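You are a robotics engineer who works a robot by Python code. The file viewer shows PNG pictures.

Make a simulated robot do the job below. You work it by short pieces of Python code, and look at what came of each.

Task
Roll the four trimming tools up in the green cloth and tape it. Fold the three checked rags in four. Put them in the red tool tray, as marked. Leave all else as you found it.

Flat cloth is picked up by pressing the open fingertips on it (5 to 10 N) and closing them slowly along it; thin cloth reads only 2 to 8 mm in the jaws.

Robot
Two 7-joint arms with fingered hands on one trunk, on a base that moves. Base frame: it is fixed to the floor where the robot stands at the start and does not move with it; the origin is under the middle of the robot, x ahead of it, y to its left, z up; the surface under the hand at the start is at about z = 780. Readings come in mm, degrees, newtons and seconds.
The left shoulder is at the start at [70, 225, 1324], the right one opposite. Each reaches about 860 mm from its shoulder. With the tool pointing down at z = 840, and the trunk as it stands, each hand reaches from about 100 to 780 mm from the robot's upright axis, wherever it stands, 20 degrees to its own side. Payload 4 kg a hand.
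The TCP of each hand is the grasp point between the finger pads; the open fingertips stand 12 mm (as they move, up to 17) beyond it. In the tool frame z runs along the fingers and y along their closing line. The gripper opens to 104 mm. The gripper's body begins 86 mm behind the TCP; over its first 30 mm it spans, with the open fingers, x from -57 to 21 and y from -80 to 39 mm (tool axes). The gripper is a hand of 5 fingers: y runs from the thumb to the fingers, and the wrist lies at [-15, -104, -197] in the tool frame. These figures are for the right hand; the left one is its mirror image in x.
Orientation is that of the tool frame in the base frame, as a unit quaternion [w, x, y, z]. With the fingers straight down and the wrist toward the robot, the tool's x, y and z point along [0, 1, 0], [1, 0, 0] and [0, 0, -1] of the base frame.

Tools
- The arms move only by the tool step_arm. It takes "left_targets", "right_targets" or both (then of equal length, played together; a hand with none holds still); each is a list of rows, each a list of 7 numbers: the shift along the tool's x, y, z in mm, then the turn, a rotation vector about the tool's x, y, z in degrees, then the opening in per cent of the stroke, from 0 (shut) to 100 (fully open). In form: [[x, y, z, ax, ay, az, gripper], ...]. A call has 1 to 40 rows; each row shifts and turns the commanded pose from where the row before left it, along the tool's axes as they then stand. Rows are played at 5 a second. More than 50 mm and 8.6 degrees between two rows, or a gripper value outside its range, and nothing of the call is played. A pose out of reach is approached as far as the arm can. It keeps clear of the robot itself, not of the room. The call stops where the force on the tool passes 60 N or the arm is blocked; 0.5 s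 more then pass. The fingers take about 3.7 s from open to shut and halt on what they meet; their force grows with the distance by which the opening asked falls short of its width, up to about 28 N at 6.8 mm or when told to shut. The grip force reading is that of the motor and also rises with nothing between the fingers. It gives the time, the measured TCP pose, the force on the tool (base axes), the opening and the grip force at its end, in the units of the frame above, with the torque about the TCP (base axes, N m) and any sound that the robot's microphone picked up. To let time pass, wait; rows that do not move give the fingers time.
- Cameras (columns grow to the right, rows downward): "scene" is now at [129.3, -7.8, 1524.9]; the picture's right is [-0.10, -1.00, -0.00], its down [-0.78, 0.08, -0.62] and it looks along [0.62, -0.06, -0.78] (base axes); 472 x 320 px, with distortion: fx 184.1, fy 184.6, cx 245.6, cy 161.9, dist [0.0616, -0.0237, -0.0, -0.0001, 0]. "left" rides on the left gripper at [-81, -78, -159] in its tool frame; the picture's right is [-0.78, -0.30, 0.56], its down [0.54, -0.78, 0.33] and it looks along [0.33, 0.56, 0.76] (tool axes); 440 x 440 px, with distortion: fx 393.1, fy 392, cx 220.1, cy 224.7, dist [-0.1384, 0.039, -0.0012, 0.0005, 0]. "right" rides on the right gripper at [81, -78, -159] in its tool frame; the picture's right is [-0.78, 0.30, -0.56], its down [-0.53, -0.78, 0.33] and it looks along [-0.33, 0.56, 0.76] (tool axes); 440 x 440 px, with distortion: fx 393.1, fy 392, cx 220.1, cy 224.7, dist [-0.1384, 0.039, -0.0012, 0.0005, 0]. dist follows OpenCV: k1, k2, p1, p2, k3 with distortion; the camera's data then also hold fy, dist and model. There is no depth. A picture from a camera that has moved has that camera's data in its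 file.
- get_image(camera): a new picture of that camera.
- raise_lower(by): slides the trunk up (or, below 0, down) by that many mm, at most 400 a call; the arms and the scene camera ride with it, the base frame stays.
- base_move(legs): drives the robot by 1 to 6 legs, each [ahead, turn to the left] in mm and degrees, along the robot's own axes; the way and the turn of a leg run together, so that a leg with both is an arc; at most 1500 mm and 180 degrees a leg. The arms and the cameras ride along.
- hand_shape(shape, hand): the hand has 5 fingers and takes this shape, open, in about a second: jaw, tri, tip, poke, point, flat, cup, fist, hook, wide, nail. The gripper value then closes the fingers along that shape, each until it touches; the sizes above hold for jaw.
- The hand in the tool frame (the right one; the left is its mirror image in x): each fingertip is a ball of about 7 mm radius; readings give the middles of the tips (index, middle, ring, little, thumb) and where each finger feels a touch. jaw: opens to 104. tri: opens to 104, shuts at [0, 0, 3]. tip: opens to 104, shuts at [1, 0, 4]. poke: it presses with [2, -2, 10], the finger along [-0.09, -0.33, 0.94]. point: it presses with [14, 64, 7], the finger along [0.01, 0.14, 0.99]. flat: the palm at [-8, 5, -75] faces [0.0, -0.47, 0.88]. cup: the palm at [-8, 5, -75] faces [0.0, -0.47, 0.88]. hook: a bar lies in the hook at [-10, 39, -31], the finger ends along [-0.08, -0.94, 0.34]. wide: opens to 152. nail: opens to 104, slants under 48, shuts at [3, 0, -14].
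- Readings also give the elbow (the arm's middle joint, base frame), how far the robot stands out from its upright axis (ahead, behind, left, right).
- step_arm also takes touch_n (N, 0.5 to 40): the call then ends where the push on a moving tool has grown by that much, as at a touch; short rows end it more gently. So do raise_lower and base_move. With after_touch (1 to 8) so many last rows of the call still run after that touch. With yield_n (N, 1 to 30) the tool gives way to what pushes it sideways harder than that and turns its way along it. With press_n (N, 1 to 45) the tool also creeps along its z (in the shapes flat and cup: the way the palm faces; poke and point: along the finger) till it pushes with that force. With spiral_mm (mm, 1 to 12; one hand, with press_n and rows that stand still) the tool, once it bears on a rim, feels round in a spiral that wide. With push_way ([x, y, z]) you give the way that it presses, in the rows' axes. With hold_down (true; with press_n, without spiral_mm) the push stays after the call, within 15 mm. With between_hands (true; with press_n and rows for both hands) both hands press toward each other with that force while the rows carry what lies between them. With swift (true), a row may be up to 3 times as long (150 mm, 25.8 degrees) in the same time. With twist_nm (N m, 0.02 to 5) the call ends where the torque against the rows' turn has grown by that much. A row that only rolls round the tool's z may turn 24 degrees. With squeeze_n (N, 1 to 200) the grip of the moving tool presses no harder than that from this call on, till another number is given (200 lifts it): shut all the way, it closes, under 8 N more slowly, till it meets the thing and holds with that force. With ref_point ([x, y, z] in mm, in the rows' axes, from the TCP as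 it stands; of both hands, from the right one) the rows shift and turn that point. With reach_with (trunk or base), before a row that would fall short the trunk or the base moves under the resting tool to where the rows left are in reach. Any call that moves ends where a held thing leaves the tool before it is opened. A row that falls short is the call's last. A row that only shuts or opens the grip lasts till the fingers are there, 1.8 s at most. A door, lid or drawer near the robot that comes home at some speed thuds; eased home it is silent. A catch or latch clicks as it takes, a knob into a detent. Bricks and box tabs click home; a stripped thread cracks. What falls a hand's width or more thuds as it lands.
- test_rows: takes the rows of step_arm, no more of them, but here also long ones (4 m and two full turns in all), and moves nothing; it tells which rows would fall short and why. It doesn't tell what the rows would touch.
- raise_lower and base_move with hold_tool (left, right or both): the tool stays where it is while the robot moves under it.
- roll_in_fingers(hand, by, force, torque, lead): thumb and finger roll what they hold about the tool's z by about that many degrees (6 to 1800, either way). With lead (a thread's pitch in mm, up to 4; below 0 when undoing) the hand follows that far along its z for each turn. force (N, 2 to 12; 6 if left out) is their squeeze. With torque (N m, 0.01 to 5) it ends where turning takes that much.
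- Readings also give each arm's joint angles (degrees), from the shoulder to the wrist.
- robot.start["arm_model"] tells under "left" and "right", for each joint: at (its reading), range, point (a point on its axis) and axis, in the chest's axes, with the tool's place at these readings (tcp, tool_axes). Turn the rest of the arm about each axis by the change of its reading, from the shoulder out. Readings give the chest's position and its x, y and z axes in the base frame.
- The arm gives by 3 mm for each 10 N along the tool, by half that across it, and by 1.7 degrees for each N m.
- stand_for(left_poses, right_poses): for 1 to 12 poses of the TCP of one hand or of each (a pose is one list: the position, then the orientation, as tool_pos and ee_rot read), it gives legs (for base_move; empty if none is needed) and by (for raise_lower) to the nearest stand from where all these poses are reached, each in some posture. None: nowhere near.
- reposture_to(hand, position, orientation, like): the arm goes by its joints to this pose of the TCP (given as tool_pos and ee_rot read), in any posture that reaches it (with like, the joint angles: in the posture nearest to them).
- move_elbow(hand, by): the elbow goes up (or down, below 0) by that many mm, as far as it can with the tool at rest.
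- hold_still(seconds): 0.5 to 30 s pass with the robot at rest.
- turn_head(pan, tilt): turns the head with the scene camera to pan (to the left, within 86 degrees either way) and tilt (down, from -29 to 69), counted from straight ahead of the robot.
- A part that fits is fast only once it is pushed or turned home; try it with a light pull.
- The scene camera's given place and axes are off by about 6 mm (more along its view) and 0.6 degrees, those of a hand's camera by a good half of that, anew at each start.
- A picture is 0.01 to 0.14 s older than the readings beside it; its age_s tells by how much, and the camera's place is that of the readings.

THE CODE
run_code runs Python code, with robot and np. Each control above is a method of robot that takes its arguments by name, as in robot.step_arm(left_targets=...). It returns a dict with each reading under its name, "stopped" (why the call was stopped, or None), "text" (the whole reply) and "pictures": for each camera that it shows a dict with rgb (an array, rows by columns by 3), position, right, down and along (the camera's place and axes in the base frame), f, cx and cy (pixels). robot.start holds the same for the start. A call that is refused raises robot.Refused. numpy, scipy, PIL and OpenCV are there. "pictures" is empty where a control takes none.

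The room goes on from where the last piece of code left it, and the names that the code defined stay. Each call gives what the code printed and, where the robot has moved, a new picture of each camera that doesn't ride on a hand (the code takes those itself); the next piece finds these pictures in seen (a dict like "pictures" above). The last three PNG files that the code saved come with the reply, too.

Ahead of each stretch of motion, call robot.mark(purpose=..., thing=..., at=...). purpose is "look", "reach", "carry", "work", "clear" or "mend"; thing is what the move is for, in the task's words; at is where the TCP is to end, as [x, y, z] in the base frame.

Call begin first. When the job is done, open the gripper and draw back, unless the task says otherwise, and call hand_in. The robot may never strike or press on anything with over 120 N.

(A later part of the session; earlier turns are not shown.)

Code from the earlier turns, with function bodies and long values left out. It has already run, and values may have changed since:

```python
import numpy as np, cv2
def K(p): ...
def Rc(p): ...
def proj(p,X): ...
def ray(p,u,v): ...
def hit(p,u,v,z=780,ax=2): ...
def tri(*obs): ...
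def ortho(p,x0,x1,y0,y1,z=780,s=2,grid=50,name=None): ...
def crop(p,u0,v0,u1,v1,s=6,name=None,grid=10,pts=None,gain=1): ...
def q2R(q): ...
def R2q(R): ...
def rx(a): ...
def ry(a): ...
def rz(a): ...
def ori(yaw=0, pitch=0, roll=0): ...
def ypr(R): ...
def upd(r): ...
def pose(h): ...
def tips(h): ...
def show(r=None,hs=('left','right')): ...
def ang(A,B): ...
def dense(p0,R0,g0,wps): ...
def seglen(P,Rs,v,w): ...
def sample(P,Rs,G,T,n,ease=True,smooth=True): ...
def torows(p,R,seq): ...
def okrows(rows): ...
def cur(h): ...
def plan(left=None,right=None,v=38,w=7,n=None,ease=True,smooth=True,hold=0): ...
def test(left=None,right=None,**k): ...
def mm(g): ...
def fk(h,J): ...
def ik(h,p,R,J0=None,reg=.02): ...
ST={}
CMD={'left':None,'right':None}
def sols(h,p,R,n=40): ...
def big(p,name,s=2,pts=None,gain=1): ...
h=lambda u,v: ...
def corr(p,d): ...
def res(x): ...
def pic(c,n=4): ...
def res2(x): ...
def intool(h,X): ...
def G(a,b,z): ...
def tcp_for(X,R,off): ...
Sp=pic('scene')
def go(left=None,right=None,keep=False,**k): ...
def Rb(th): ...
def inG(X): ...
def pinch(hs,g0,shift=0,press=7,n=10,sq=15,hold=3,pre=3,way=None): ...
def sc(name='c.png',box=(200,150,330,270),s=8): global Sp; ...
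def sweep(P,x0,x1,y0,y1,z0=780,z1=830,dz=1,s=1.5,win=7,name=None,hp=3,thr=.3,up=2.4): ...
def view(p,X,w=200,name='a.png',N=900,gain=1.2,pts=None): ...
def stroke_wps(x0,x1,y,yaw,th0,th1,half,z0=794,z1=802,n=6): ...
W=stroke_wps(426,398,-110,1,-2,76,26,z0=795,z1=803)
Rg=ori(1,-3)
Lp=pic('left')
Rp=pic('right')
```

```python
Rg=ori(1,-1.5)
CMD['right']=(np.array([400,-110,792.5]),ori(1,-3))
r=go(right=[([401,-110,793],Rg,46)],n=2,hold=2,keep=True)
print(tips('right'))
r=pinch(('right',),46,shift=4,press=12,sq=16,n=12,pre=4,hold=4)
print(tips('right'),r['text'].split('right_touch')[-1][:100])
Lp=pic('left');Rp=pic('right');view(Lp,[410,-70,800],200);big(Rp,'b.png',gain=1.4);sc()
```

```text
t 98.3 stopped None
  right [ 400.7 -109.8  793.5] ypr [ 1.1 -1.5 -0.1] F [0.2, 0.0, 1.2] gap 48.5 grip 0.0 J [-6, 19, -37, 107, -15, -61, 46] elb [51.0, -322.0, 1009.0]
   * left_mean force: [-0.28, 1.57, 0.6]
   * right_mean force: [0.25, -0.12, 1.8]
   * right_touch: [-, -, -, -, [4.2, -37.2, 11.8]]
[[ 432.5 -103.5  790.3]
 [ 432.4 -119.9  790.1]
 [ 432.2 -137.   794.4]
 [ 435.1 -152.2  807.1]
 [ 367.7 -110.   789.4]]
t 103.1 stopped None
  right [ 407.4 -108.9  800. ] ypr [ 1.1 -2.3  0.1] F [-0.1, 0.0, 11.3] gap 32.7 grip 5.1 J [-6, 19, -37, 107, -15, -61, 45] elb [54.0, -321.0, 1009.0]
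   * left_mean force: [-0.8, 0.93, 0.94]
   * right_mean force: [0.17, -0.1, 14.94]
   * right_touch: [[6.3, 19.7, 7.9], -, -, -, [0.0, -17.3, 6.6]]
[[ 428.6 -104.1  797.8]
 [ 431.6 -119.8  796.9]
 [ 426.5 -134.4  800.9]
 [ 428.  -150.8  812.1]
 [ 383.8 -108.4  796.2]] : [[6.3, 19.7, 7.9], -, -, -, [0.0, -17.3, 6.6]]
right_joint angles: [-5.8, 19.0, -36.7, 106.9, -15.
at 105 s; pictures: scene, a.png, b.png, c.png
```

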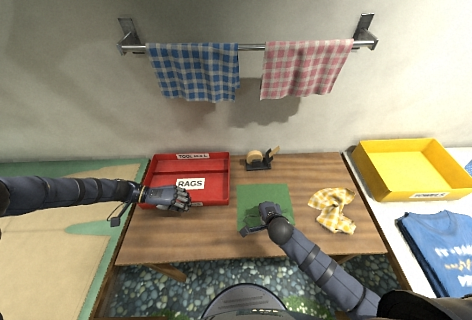

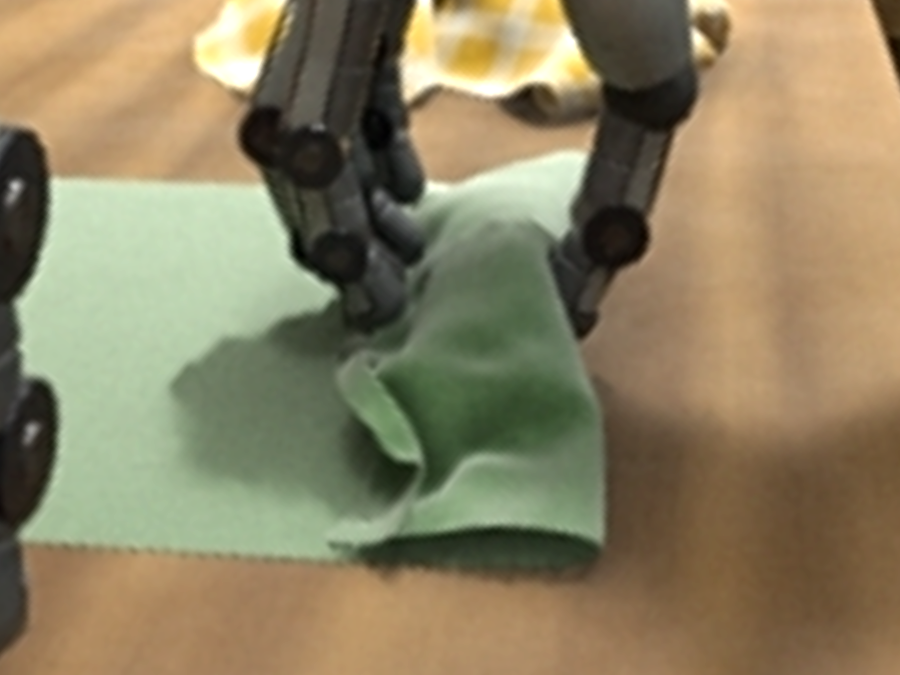

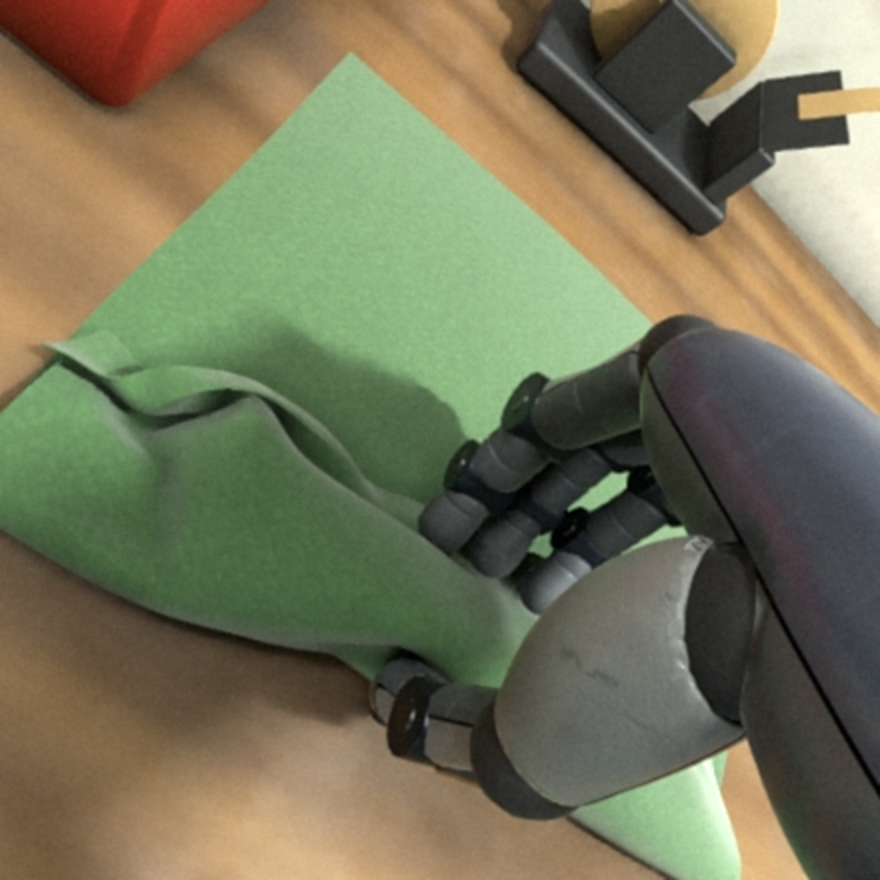

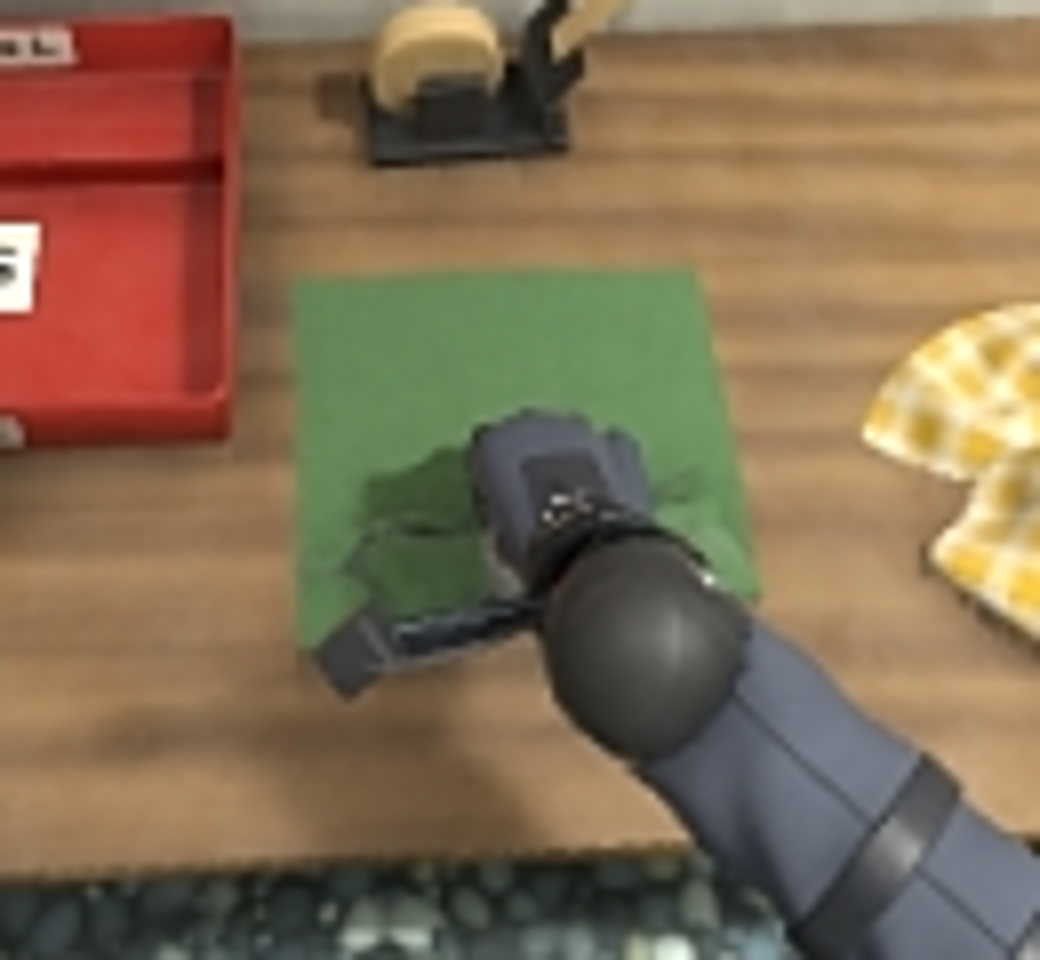

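```python
FL=hit(Rp,*h(351,53),z=782); print(FL, hit(Rp,*h(650,322),z=782), hit(Sp,200+697/8,150+267/8,z=782))
robot.mark(purpose='clear',thing='tools in the green cloth',at=[407,-110,830])
r=go(right=[([406,-109.5,798],Rg,48)],n=1,hold=1,squeeze_n=18)
GY2=-2.5; O2=np.array([576,-128,0.]); A2=rz(GY2)
def G2(a,b,z): return O2+A2@np.array([a,b,z])
RLf2=ori(GY2-25,-2);RRf2=ori(GY2+25,-2)
wr=[([407,-111,830],Rg,45),(G2(-60,-85,850),RRf2,30),(G2(-31,-86,835),RRf2,30),(G2(-31,-86,825),RRf2,30)]
wl=[([455,175,885],ori(-85,-24),14),([510,20,895],ori(-45,-8),30),(G2(-31,86,845),RLf2,30),(G2(-31,86,825),RLf2,30)]
t=test(left=wl,right=wr,v=30)
if 'every row' in t['text']:
    robot.mark(purpose='reach',thing='far edge of the green cloth',at=G2(-31,-86,795).tolist())
    r=go(left=wl,right=wr,v=30)
    print(tips('left'),tips('right'))
    Lp=pic('left');Rp=pic('right')
    ortho(Lp,440,640,-270,30,z=782,s=3.5,name='a.png',grid=20);ortho(Rp,440,640,-270,30,z=782,s=3.5,name='b.png',grid=20);sc()
```

```text
[590.8 -10.  782. ] [ 583.5 -169.4  782. ] [ 572.  -249.5  782. ]
t 106.2 stopped None
  right [ 402.8 -110.7  792.4] ypr [ 1.1 -0.9 -0.3] F [-0.7, -1.2, 3.8] gap 48.3 grip 0.0 J [-6, 19, -37, 106, -14, -61, 45] elb [54.0, -321.0, 1009.0]
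   * right_touch: [-, -, -, -, [3.8, -36.3, 11.3]]
14 rows: every row is in reach
left fingertips at the last pose, as now bent (base frame): [[558.0, -52.0, 821.0], [566.0, -37.0, 821.0], [573.0, -23.0, 825.0], [583.0, -10.0, 837.0], [538.0, -35.0, 821.0]]
right fingertips at the last pose, as now bent (base frame): [[568.0, -195.0, 814.0], [573.0, -211.0, 814.0], [579.0, -226.0, 817.0], [586.0, -241.0, 829.0], [508.0, -226.0, 813.0]]
t 109.7 stopped None
  left [549.5 -41.3 824.5] ypr [-27.7  -1.9   0.2] F [-0.5, 0.7, 1.3] gap 30.6 grip 0.1 J [61, 12, -105, 74, 25, -42, 70] elb [353.0, 278.0, 1163.0]
  right [ 541.8 -213.3  822.6] ypr [22.4 -1.9  0.2] F [-0.1, -1.0, 0.0] gap 32.3 grip 0.2 J [18, 35, -37, 88, 34, -45, 9] elb [169.0, -405.0, 1066.0]
[[566.4 -57.6 821.1]
 [573.3 -41.9 820.9]
 [583.1 -27.8 825.2]
 [591.4 -14.1 837.4]
 [527.7 -31.  821.2]] [[ 560.4 -200.   819.3]
 [ 567.  -215.5  819.1]
 [ 573.2 -229.2  823.2]
 [ 580.6 -243.2  834.9]
 [ 520.2 -222.   819.2]]
at 110 s; pictures: scene, a.png, b.png, c.png
```

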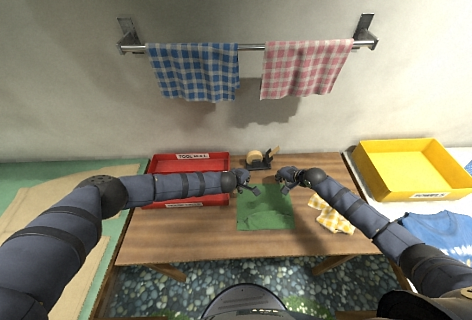

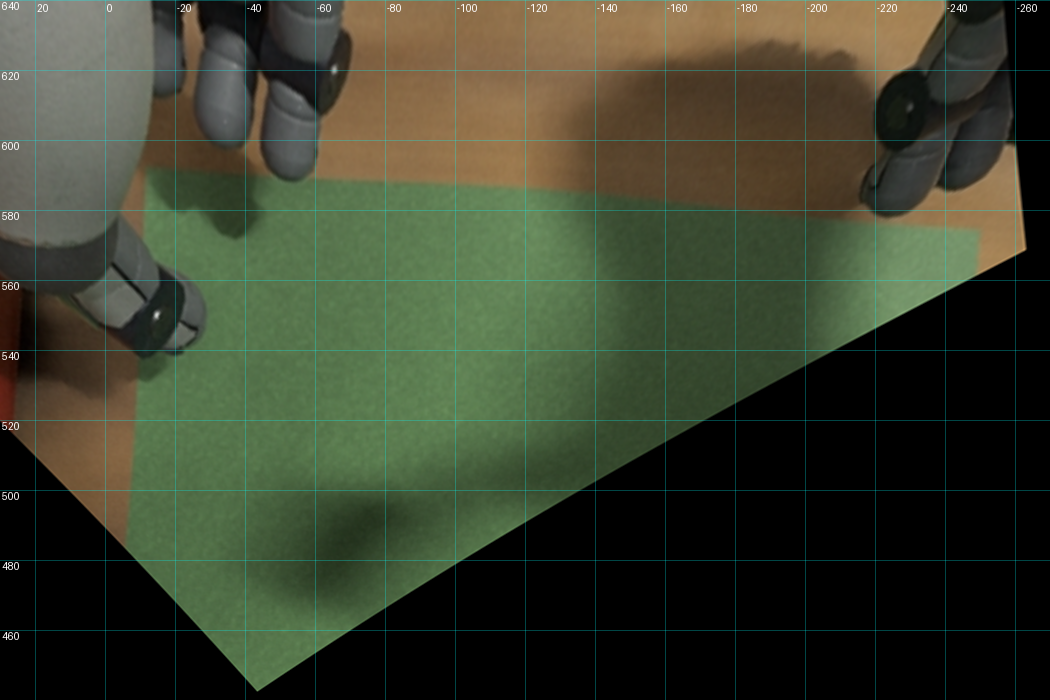

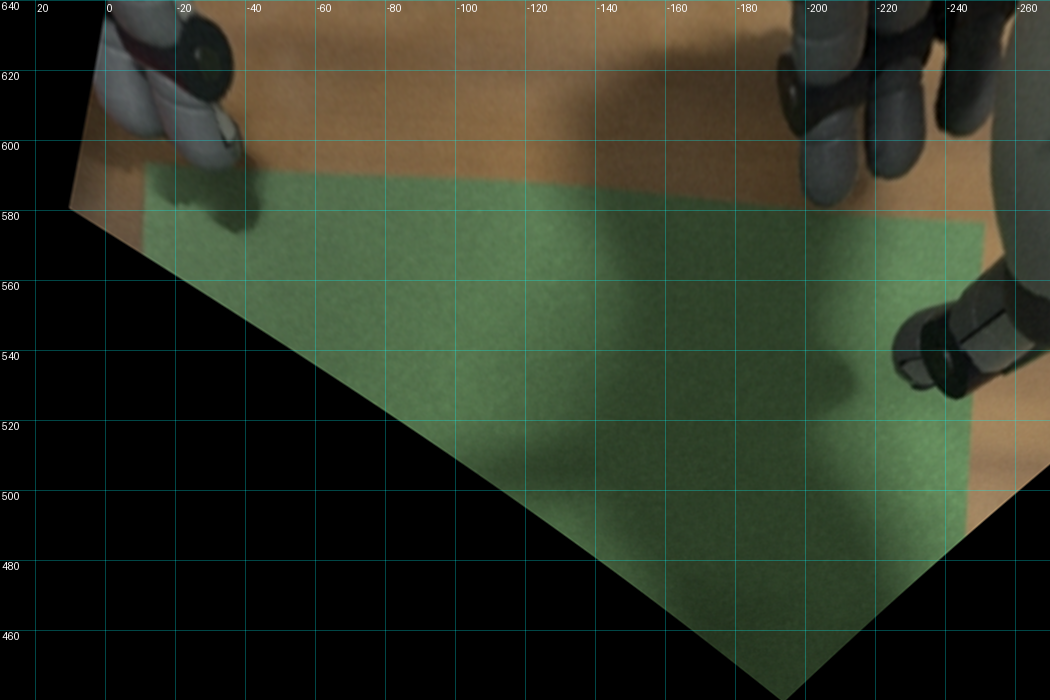

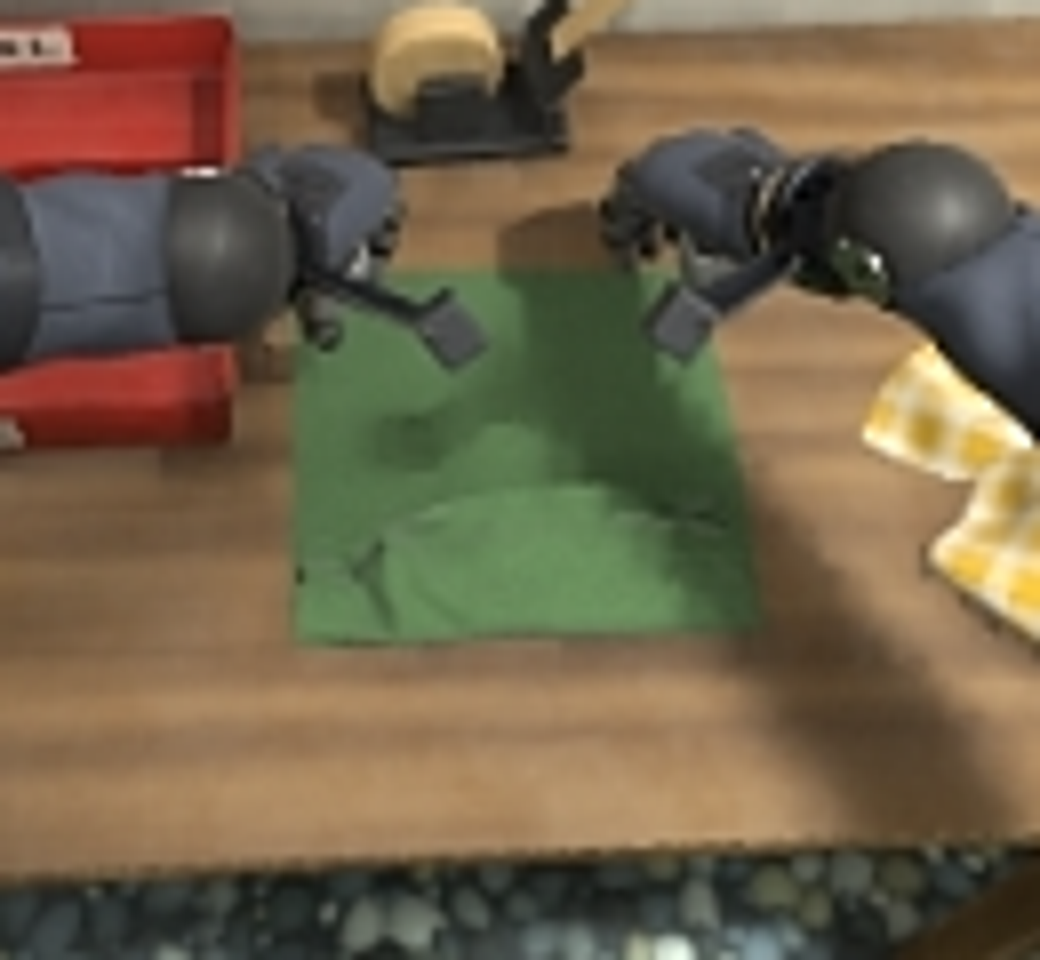

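```python
RLf2=ori(-4-25,-1.5);RRf2=ori(-4+25,-1.5)
r=go(left=[([558,-42,794.5],RLf2,30)],right=[([544.5,-214,794.5],RRf2,30)],v=12)
print(tips('left'),tips('right'))
robot.mark(purpose='work',thing='green cloth: pinch the far edge',at=[537,-217,791])
r=pinch(('left','right'),30,shift=-7,press=8,sq=17,n=10)
print(ST['left_fingertips'],ST['right_fingertips'])
Lp=pic('left');Rp=pic('right');big(Lp,'a.png');big(Rp,'b.png')
```

```text
t 110.8 stopped None
  left [558.  -42.1 794.7] ypr [-28.6  -1.9   0.2] F [0.1, 0.7, 0.5] gap 30.6 grip 0.0 J [58, 10, -105, 66, 24, -36, 68] elb [347.0, 262.0, 1148.0]
  right [ 544.3 -214.3  795. ] ypr [20.9 -1.4  0.1] F [-1.6, -2.1, 0.0] gap 32.3 grip 0.1 J [18, 33, -37, 83, 32, -42, 8] elb [171.0, -392.0, 1058.0]
[[574.6 -58.7 791.3]
 [581.8 -43.1 791.1]
 [591.8 -29.1 795.4]
 [600.3 -15.5 807.6]
 [536.3 -31.5 791.4]] [[ 563.3 -201.5  791.5]
 [ 569.4 -217.2  791.3]
 [ 575.3 -231.   795.4]
 [ 582.4 -245.1  807.1]
 [ 522.4 -222.4  791.8]]
t 115.7 stopped None
  left [553.5 -40.7 791.2] ypr [-28.7  -2.1  -0.3] F [0.7, -0.2, 8.7] gap 2.3 grip 17.2 J [57, 10, -105, 66, 23, -36, 68] elb [344.0, 264.0, 1144.0]
  right [ 540.8 -215.   792.1] ypr [20.9 -2.2  0.1] F [1.9, -0.7, 7.5] gap 2.1 grip 16.6 J [17, 33, -37, 83, 32, -40, 8] elb [167.0, -393.0, 1057.0]
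   * left_mean force: [0.66, -0.5, 8.73]
   * right_mean force: [1.9, -0.42, 8.61]
[[-5.8, 7.0, 3.0], [11.0, 7.1, 1.7], [28.4, 3.7, 0.1], [43.6, 6.2, -11.8], [0.9, 0.5, -0.5]] [[7.2, 8.2, 4.1], [-10.4, 5.7, 1.7], [-28.5, 3.9, 0.5], [-42.7, 4.5, -11.8], [0.1, 2.5, -1.2]]
at 116 s; pictures: scene, a.png, b.png
```

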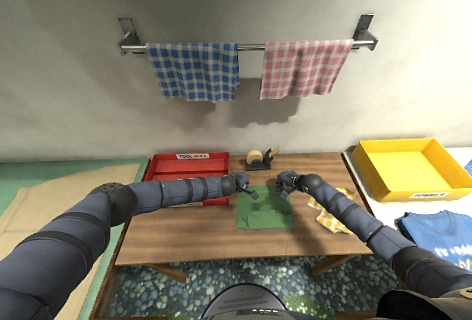

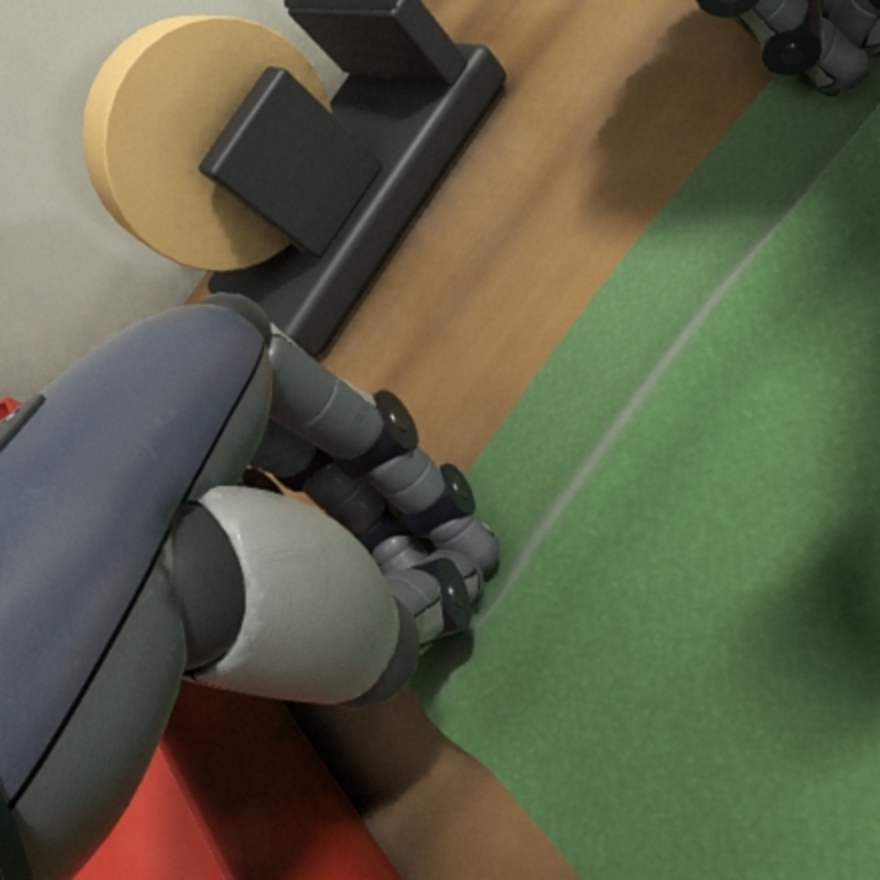

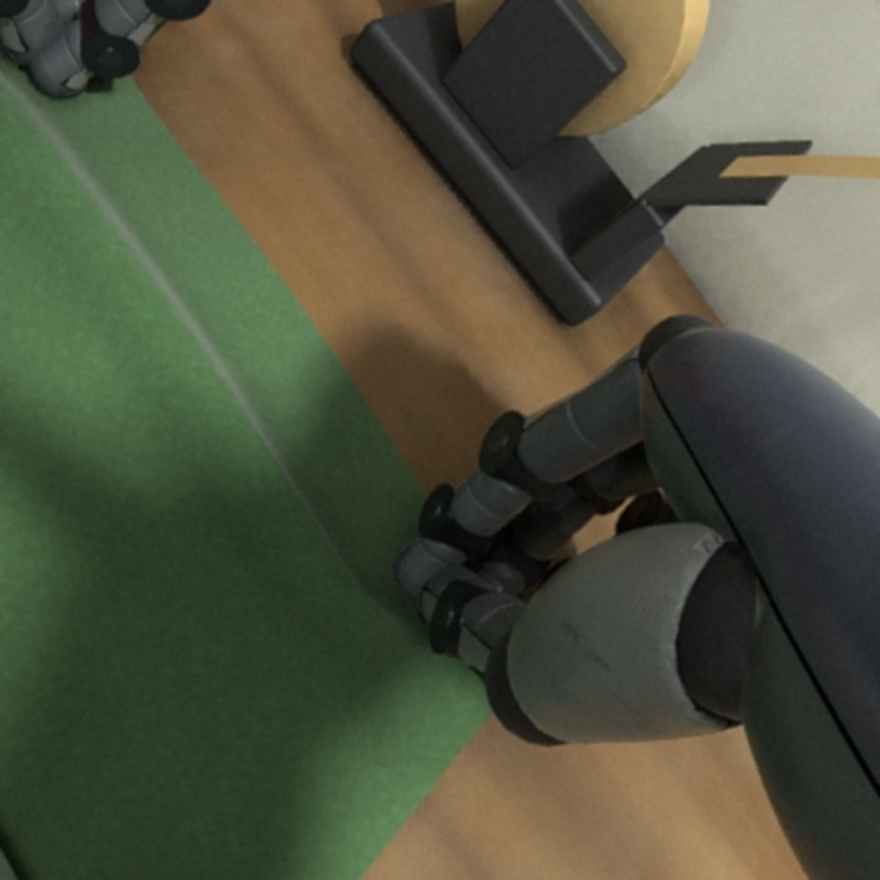

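```python
yl=lambda x:-43.5-(x-553)*np.tan(np.radians(3)); yr=lambda x:-212-(x-541)*np.tan(np.radians(3))
def Pb(th,yaw=-3): A=rz(yaw); return A@ry(th)@A.T
RL0=ori(-29);RR0=ori(21)
arc=[(541,813,-4),(508,855,-10),(450,872,-18),(398,852,-26),(362,806,-32)]
wl=[([x+6,yl(x+6),z],Pb(t)@RL0,0) for x,z,t in arc]; wr=[([x-5,yr(x-5),z],Pb(t)@RR0,0) for x,z,t in arc]
t=test(left=wl,right=wr,v=14)
robot.mark(purpose='work',thing='green cloth: wind the far end over the tools',at=wr[-1][0])
r=go(left=wl[:3],right=wr[:3],v=14,w=4)
Lp=pic('left');Rp=pic('right');big(Lp,'a.png');big(Rp,'b.png');sc()
```

```text
20 rows: every row is in reach
left fingertips at the last pose, as now bent (base frame): [[371.0, -40.0, 801.0], [377.0, -25.0, 806.0], [380.0, -8.0, 809.0], [383.0, 4.0, 825.0], [368.0, -31.0, 802.0]]
right fingertips at the last pose, as now bent (base frame): [[361.0, -194.0, 800.0], [363.0, -211.0, 805.0], [366.0, -228.0, 810.0], [365.0, -241.0, 823.0], [356.0, -202.0, 804.0]]
t 116.8 stopped stopped in row 1 (left hand): the held thing left the tool; the commanded pose is now the measured one
  left [553.4 -39.6 792.5] ypr [-28.5  -2.3  -0. ] F [-1.1, -0.4, 0.7] gap 0.0 grip 17.4 J [57, 11, -104, 68, 22, -36, 68] elb [343.0, 267.0, 1144.0]
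  right [ 540.6 -214.8  792.5] ypr [20.9 -2.2  0. ] F [-0.6, -0.8, -0.9] gap 1.7 grip 17.0 J [16, 33, -37, 83, 31, -41, 9] elb [166.0, -394.0, 1057.0]
   * stopped in row 1 (left hand): the held thing left the tool; the commanded pose is now the measured one
at 119 s; pictures: scene, a.png, b.png, c.png
```

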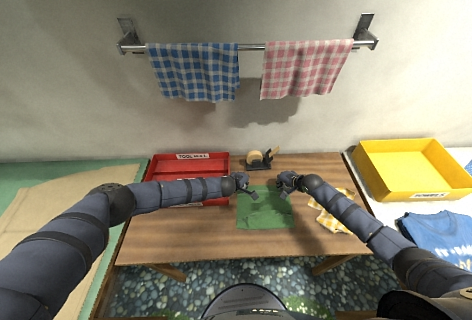

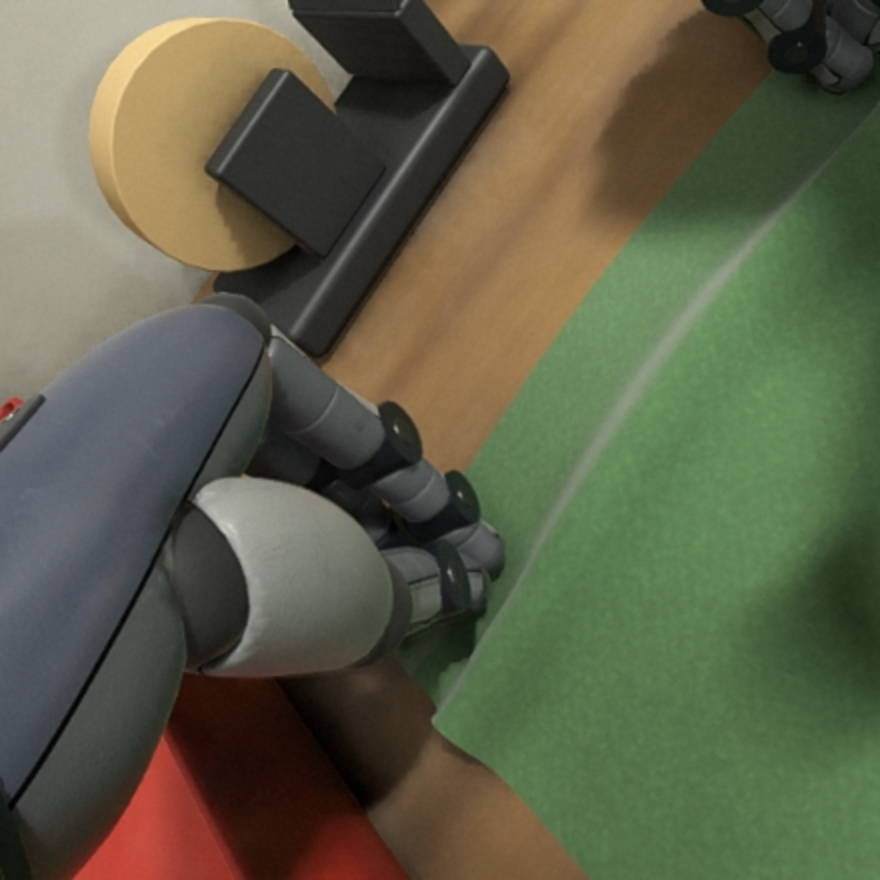

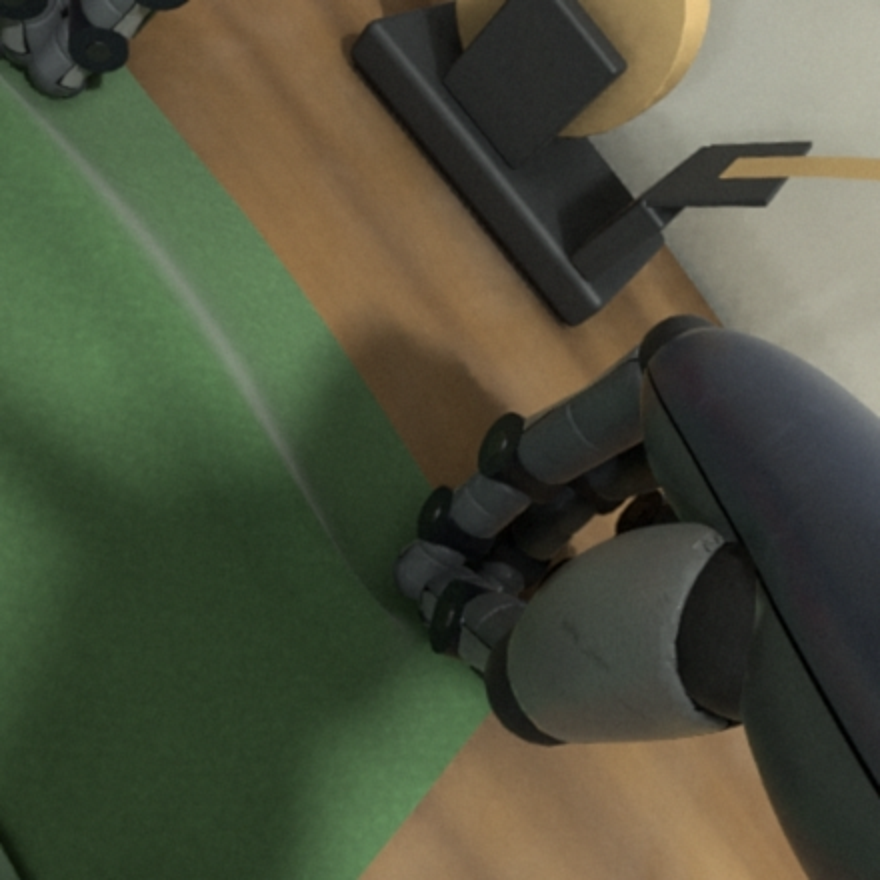

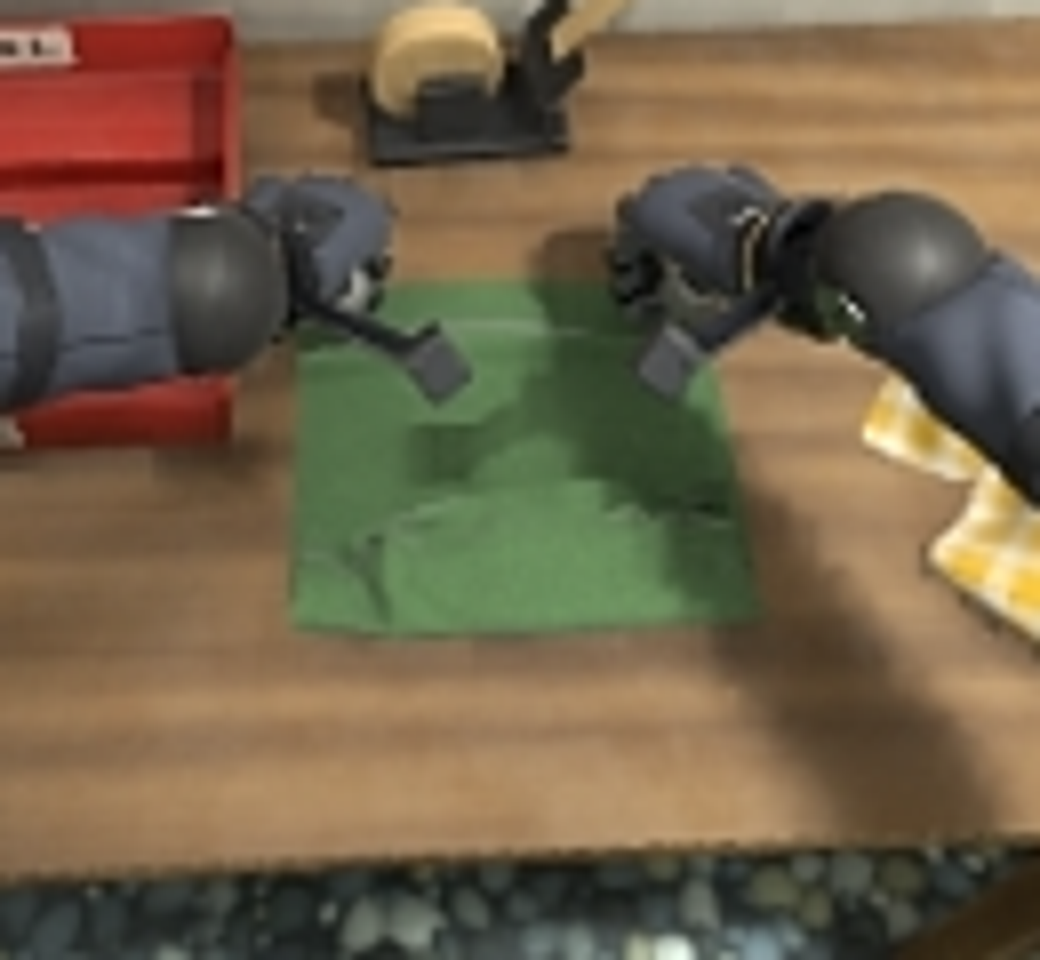

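```python
robot.mark(purpose='mend',thing='green cloth: left pinch slipped',at=[550,-52,792])
RL1=ori(-22,-2)
r=go(left=[([549,-42,806],ori(-26,-2),20),([533,-46,806],RL1,62)],right=[([540,-214,800],RR0,0),([539,-213.5,803],RR0,0)],n=7,hold=2)
r=go(left=[([533,-46,794.5],RL1,62)],n=3)
print(tips('left'))
r=pinch(('left',),62,shift=17,press=8,sq=17,n=24)
print(ST['left_fingertips'],ST['right_fingertips'],ST['right_finger_gap'])
Lp=pic('left');Rp=pic('right');big(Lp,'a.png');big(Rp,'b.png')
```

```text
t 120.4 stopped stopped in row 5 (right hand): the held thing left the tool; the commanded pose is now the measured one
  left [542.9 -43.4 805.9] ypr [-24.5  -2.   -0.2] F [0.7, 0.5, 0.2] gap 35.3 grip 0.1 J [57, 11, -102, 72, 20, -43, 72] elb [342.0, 271.0, 1142.0]
  right [ 539.1 -213.7  801. ] ypr [20.9 -0.2  0.1] F [-1.3, -0.4, -0.2] gap 1.7 grip 15.1 J [18, 33, -37, 85, 32, -45, 9] elb [171.0, -395.0, 1060.0]
   * stopped in row 5 (right hand): the held thing left the tool; the commanded pose is now the measured one
t 121.6 stopped None
  left [533.  -46.6 795.1] ypr [-21.9  -1.9  -0.2] F [-1.1, 0.2, -0.9] gap 65.2 grip 0.1 J [54, 11, -101, 72, 17, -46, 76] elb [335.0, 266.0, 1131.0]
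[[566.1 -67.2 792.9]
 [573.6 -51.4 792.8]
 [580.9 -35.8 797.1]
 [586.6 -21.6 808.1]
 [496.  -31.1 790.2]]
t 125.6 stopped stopped in row 9 (left hand): the held thing left the tool; the commanded pose is now the measured one
  left [537.7 -49.  792.9] ypr [-21.9  -1.9  -0. ] F [1.7, -1.9, 4.9] gap 49.0 grip 0.0 J [54, 10, -101, 70, 18, -45, 75] elb [335.0, 261.0, 1130.0]
   * left_touch: [-, -, -, -, [-3.8, -36.9, 12.3]]
   * stopped in row 9 (left hand): the held thing left the tool; the commanded pose is now the measured one
[[-5.8, 33.1, 3.5], [11.5, 31.8, 3.7], [27.7, 31.8, 0.3], [42.9, 33.2, -12.0], [0.0, -33.0, 2.2]] [[6.4, 0.5, 3.5], [-11.0, 2.8, 3.0], [-28.5, 3.9, 0.5], [-42.7, 4.5, -11.8], [-2.8, -7.3, 1.8]] 0.0
at 126 s; pictures: scene, a.png, b.png
```

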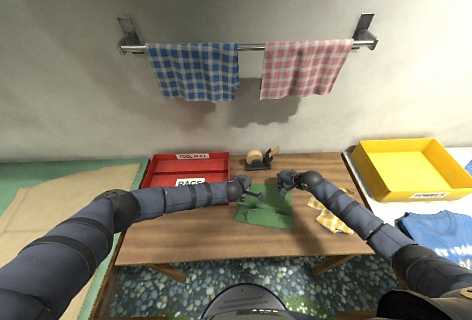

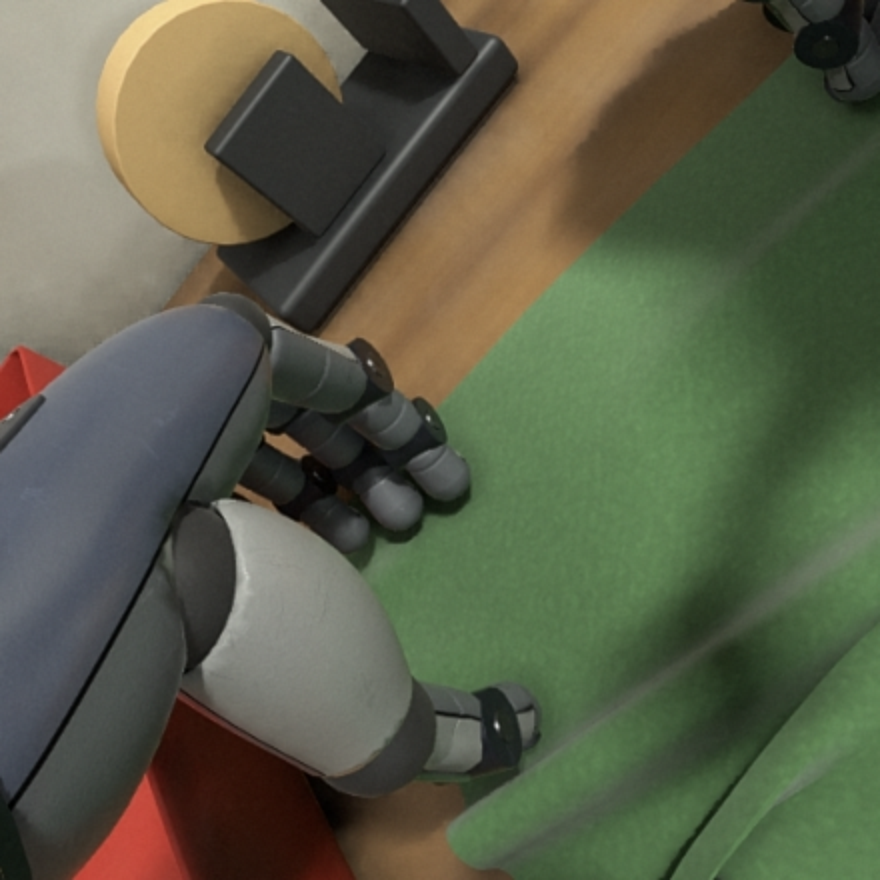

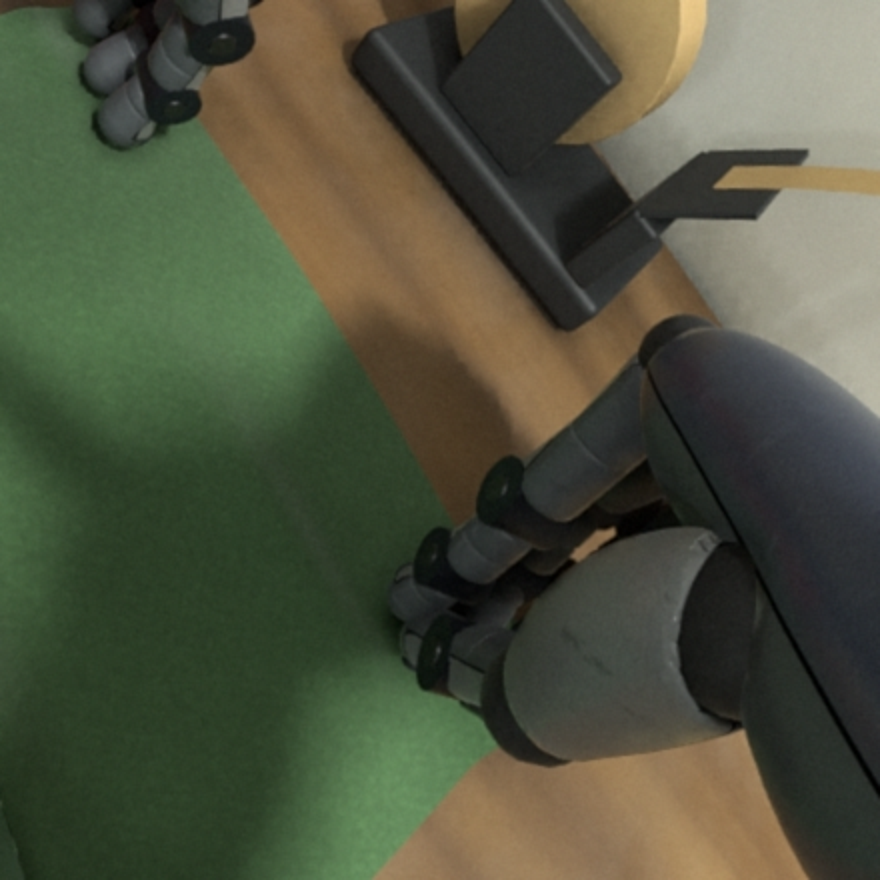

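```python
ortho(Lp,440,640,-270,30,z=783,s=3.5,name='a.png',grid=20);ortho(Rp,440,640,-270,30,z=783,s=3.5,name='b.png',grid=20);sc()
print(tips('left'),tips('right'))
```

```text
[[566.4 -66.7 790.5]
 [571.6 -50.2 790.3]
 [577.5 -35.1 793.6]
 [584.1 -21.4 806. ]
 [507.2 -36.8 789.6]] [[ 537.4 -207.7  797.4]
 [ 545.8 -223.2  797.9]
 [ 553.  -239.1  800.4]
 [ 558.6 -252.2  812.7]
 [ 533.4 -219.1  799.1]]
at 126 s; pictures: a.png, b.png, c.png
```

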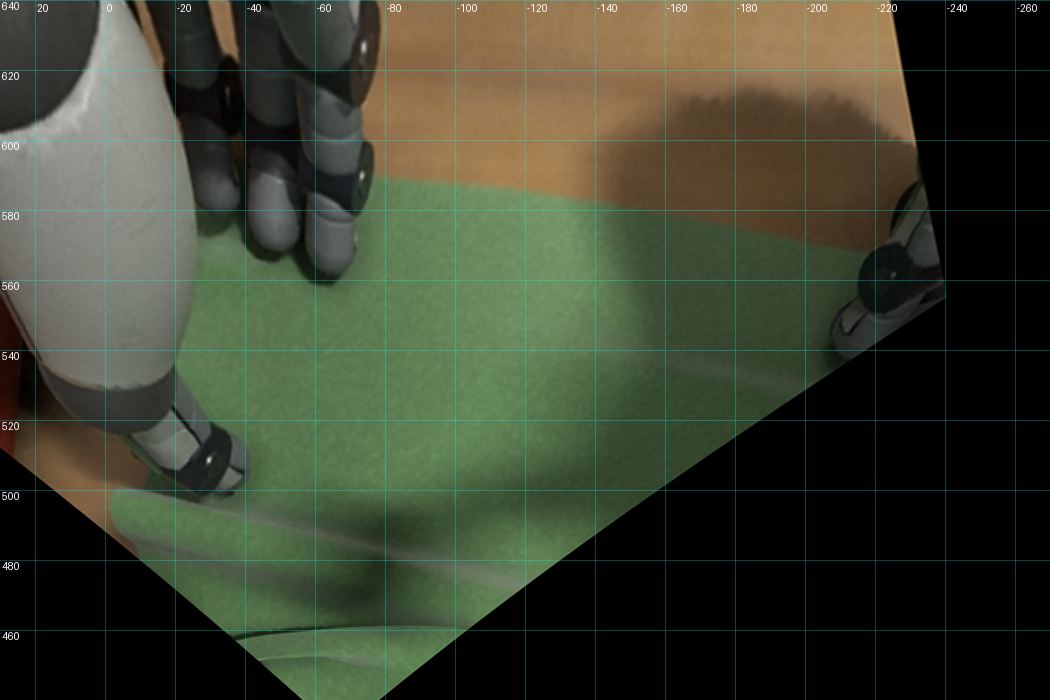

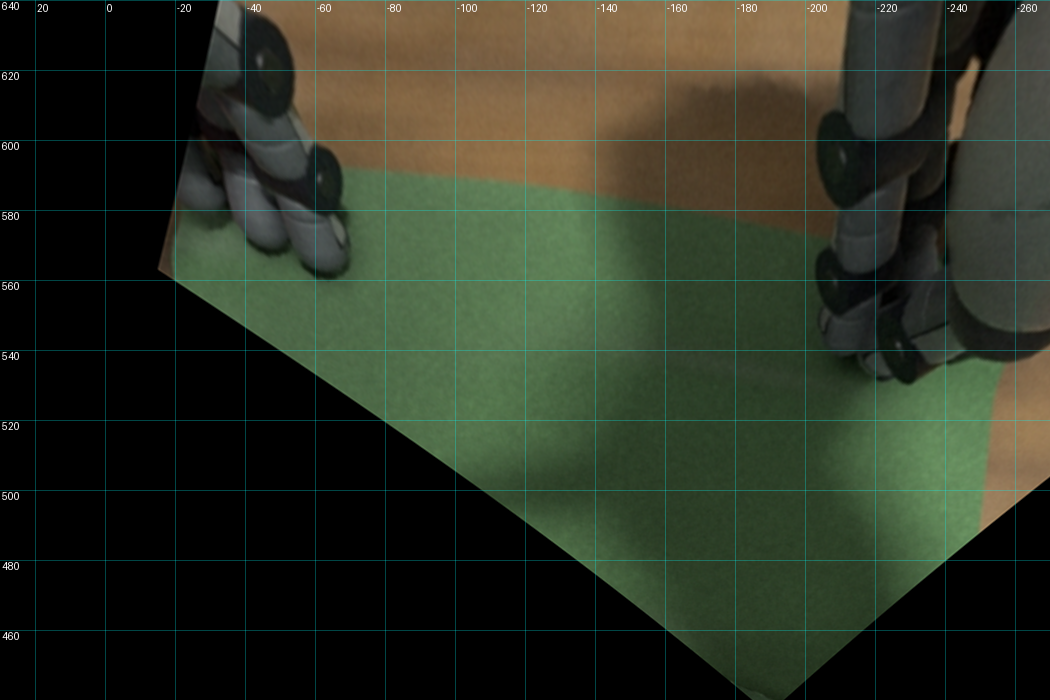

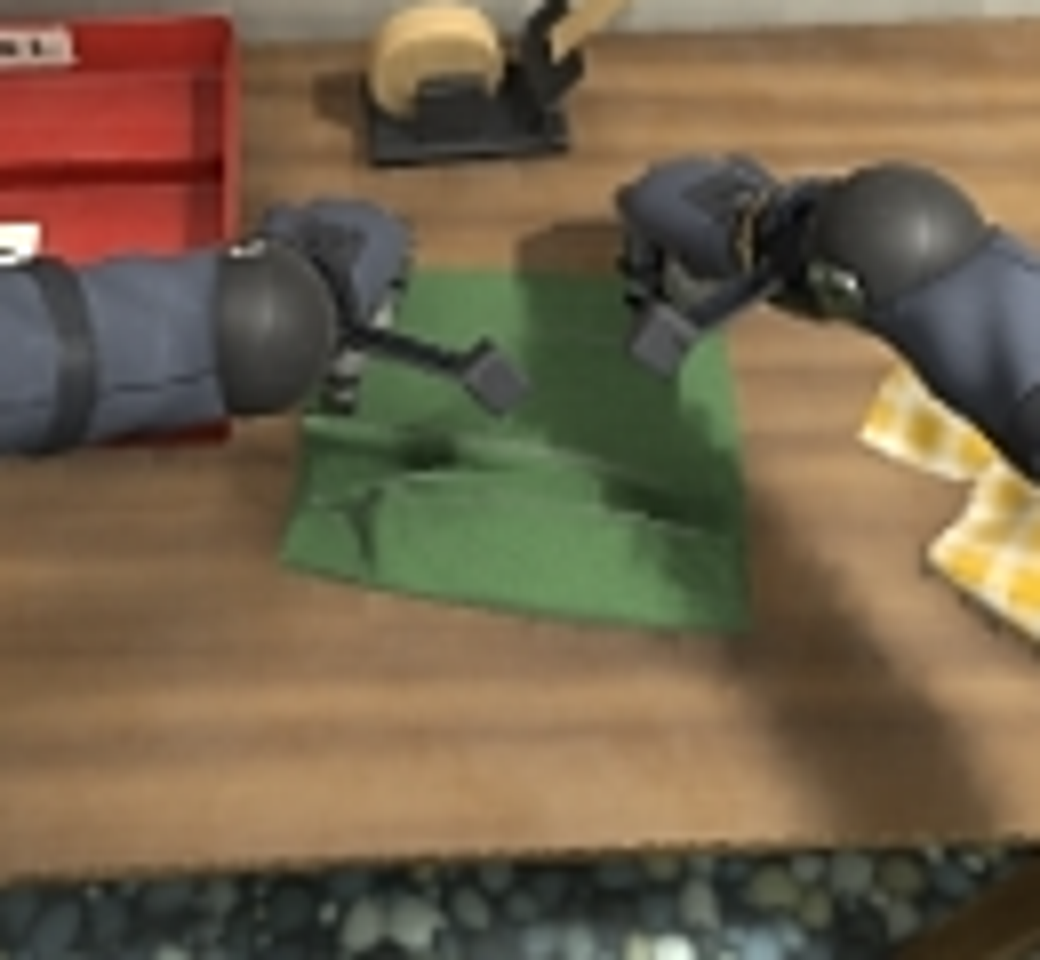

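```python
robot.mark(purpose='mend',thing='green cloth: pinch the far edge again',at=[515,-220,792])
RL1=ori(-28,1.5);RR1=ori(12,1.5)
r=go(left=[([540,-49,802],ori(-23,0),47),([556,-46,803],RL1,42)],right=[([537,-214,812],ori(18,0),18),([530,-217,808],RR1,42)],n=7,hold=2)
r=go(left=[([556,-46,794.5],RL1,42)],right=[([530,-217,794.5],RR1,42)],n=3)
print(tips('left'),tips('right'))
r=pinch(('left','right'),42,shift=-16,press=10,sq=17,n=18)
print(ST['left_fingertips'],ST['right_fingertips'])
Lp=pic('left');Rp=pic('right');big(Lp,'a.png');big(Rp,'b.png');sc()
```

```text
t 127.8 stopped None
  left [555.4 -44.4 800.4] ypr [-28.2   1.3  -0. ] F [-0.2, 0.6, 0.7] gap 43.9 grip 0.0 J [59, 9, -103, 66, 31, -39, 61] elb [349.0, 257.0, 1150.0]
  right [ 530.  -216.6  807.8] ypr [11.8  1.2  0.4] F [-1.2, 0.1, 0.5] gap 43.9 grip 0.1 J [14, 31, -33, 89, 22, -51, 20] elb [158.0, -386.0, 1050.0]
   * left_mean force: [-0.08, 0.56, 0.45]
   * right_mean force: [-1.32, 0.57, 0.71]
t 129.0 stopped None
  left [556.4 -46.2 794.4] ypr [-28.    1.3   0. ] F [0.0, 0.2, 0.9] gap 43.9 grip 0.1 J [58, 8, -103, 64, 31, -38, 61] elb [347.0, 252.0, 1146.0]
  right [ 529.7 -217.1  794.6] ypr [12.3  1.9 -0. ] F [-2.3, -0.6, 0.8] gap 44.1 grip 0.2 J [15, 30, -34, 86, 22, -50, 19] elb [160.0, -382.0, 1048.0]
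[[579.  -65.2 789.5]
 [587.9 -50.5 789.7]
 [595.1 -35.8 793. ]
 [605.  -24.  805.4]
 [529.7 -31.6 792.6]] [[ 557.2 -205.5  790.1]
 [ 560.5 -221.4  789.5]
 [ 565.3 -238.6  794. ]
 [ 571.  -252.6  805.9]
 [ 500.2 -223.3  792.8]]
t 135.8 stopped None
  left [541.8 -43.5 791.7] ypr [-28.3   1.   -0.7] F [1.9, -7.0, 8.5] gap 4.0 grip 17.4 J [56, 10, -102, 67, 28, -38, 63] elb [342.0, 263.0, 1140.0]
  right [ 516.7 -217.   793. ] ypr [12.3  0.8  0.4] F [3.7, 4.7, 9.6] gap 6.8 grip 16.7 J [12, 31, -34, 89, 21, -48, 20] elb [146.0, -387.0, 1047.0]
   * left_mean force: [1.88, -6.75, 8.97]
   * left_touch: [[-10.0, 10.3, 11.2], -, -, -, -]
   * right_mean force: [3.68, 4.52, 9.98]
   * right_touch: [[9.4, 13.5, 12.3], -, -, -, -]
[[-5.6, 9.8, 4.0], [11.5, 8.2, 2.5], [28.1, 5.4, 1.3], [42.6, 7.0, -11.9], [-1.5, 1.2, -1.4]] [[6.7, 13.4, 3.1], [-11.1, 8.4, 2.5], [-28.3, 6.6, -0.1], [-42.7, 8.6, -12.4], [0.9, 1.4, -0.9]]
at 136 s; pictures: scene, a.png, b.png, c.png
```

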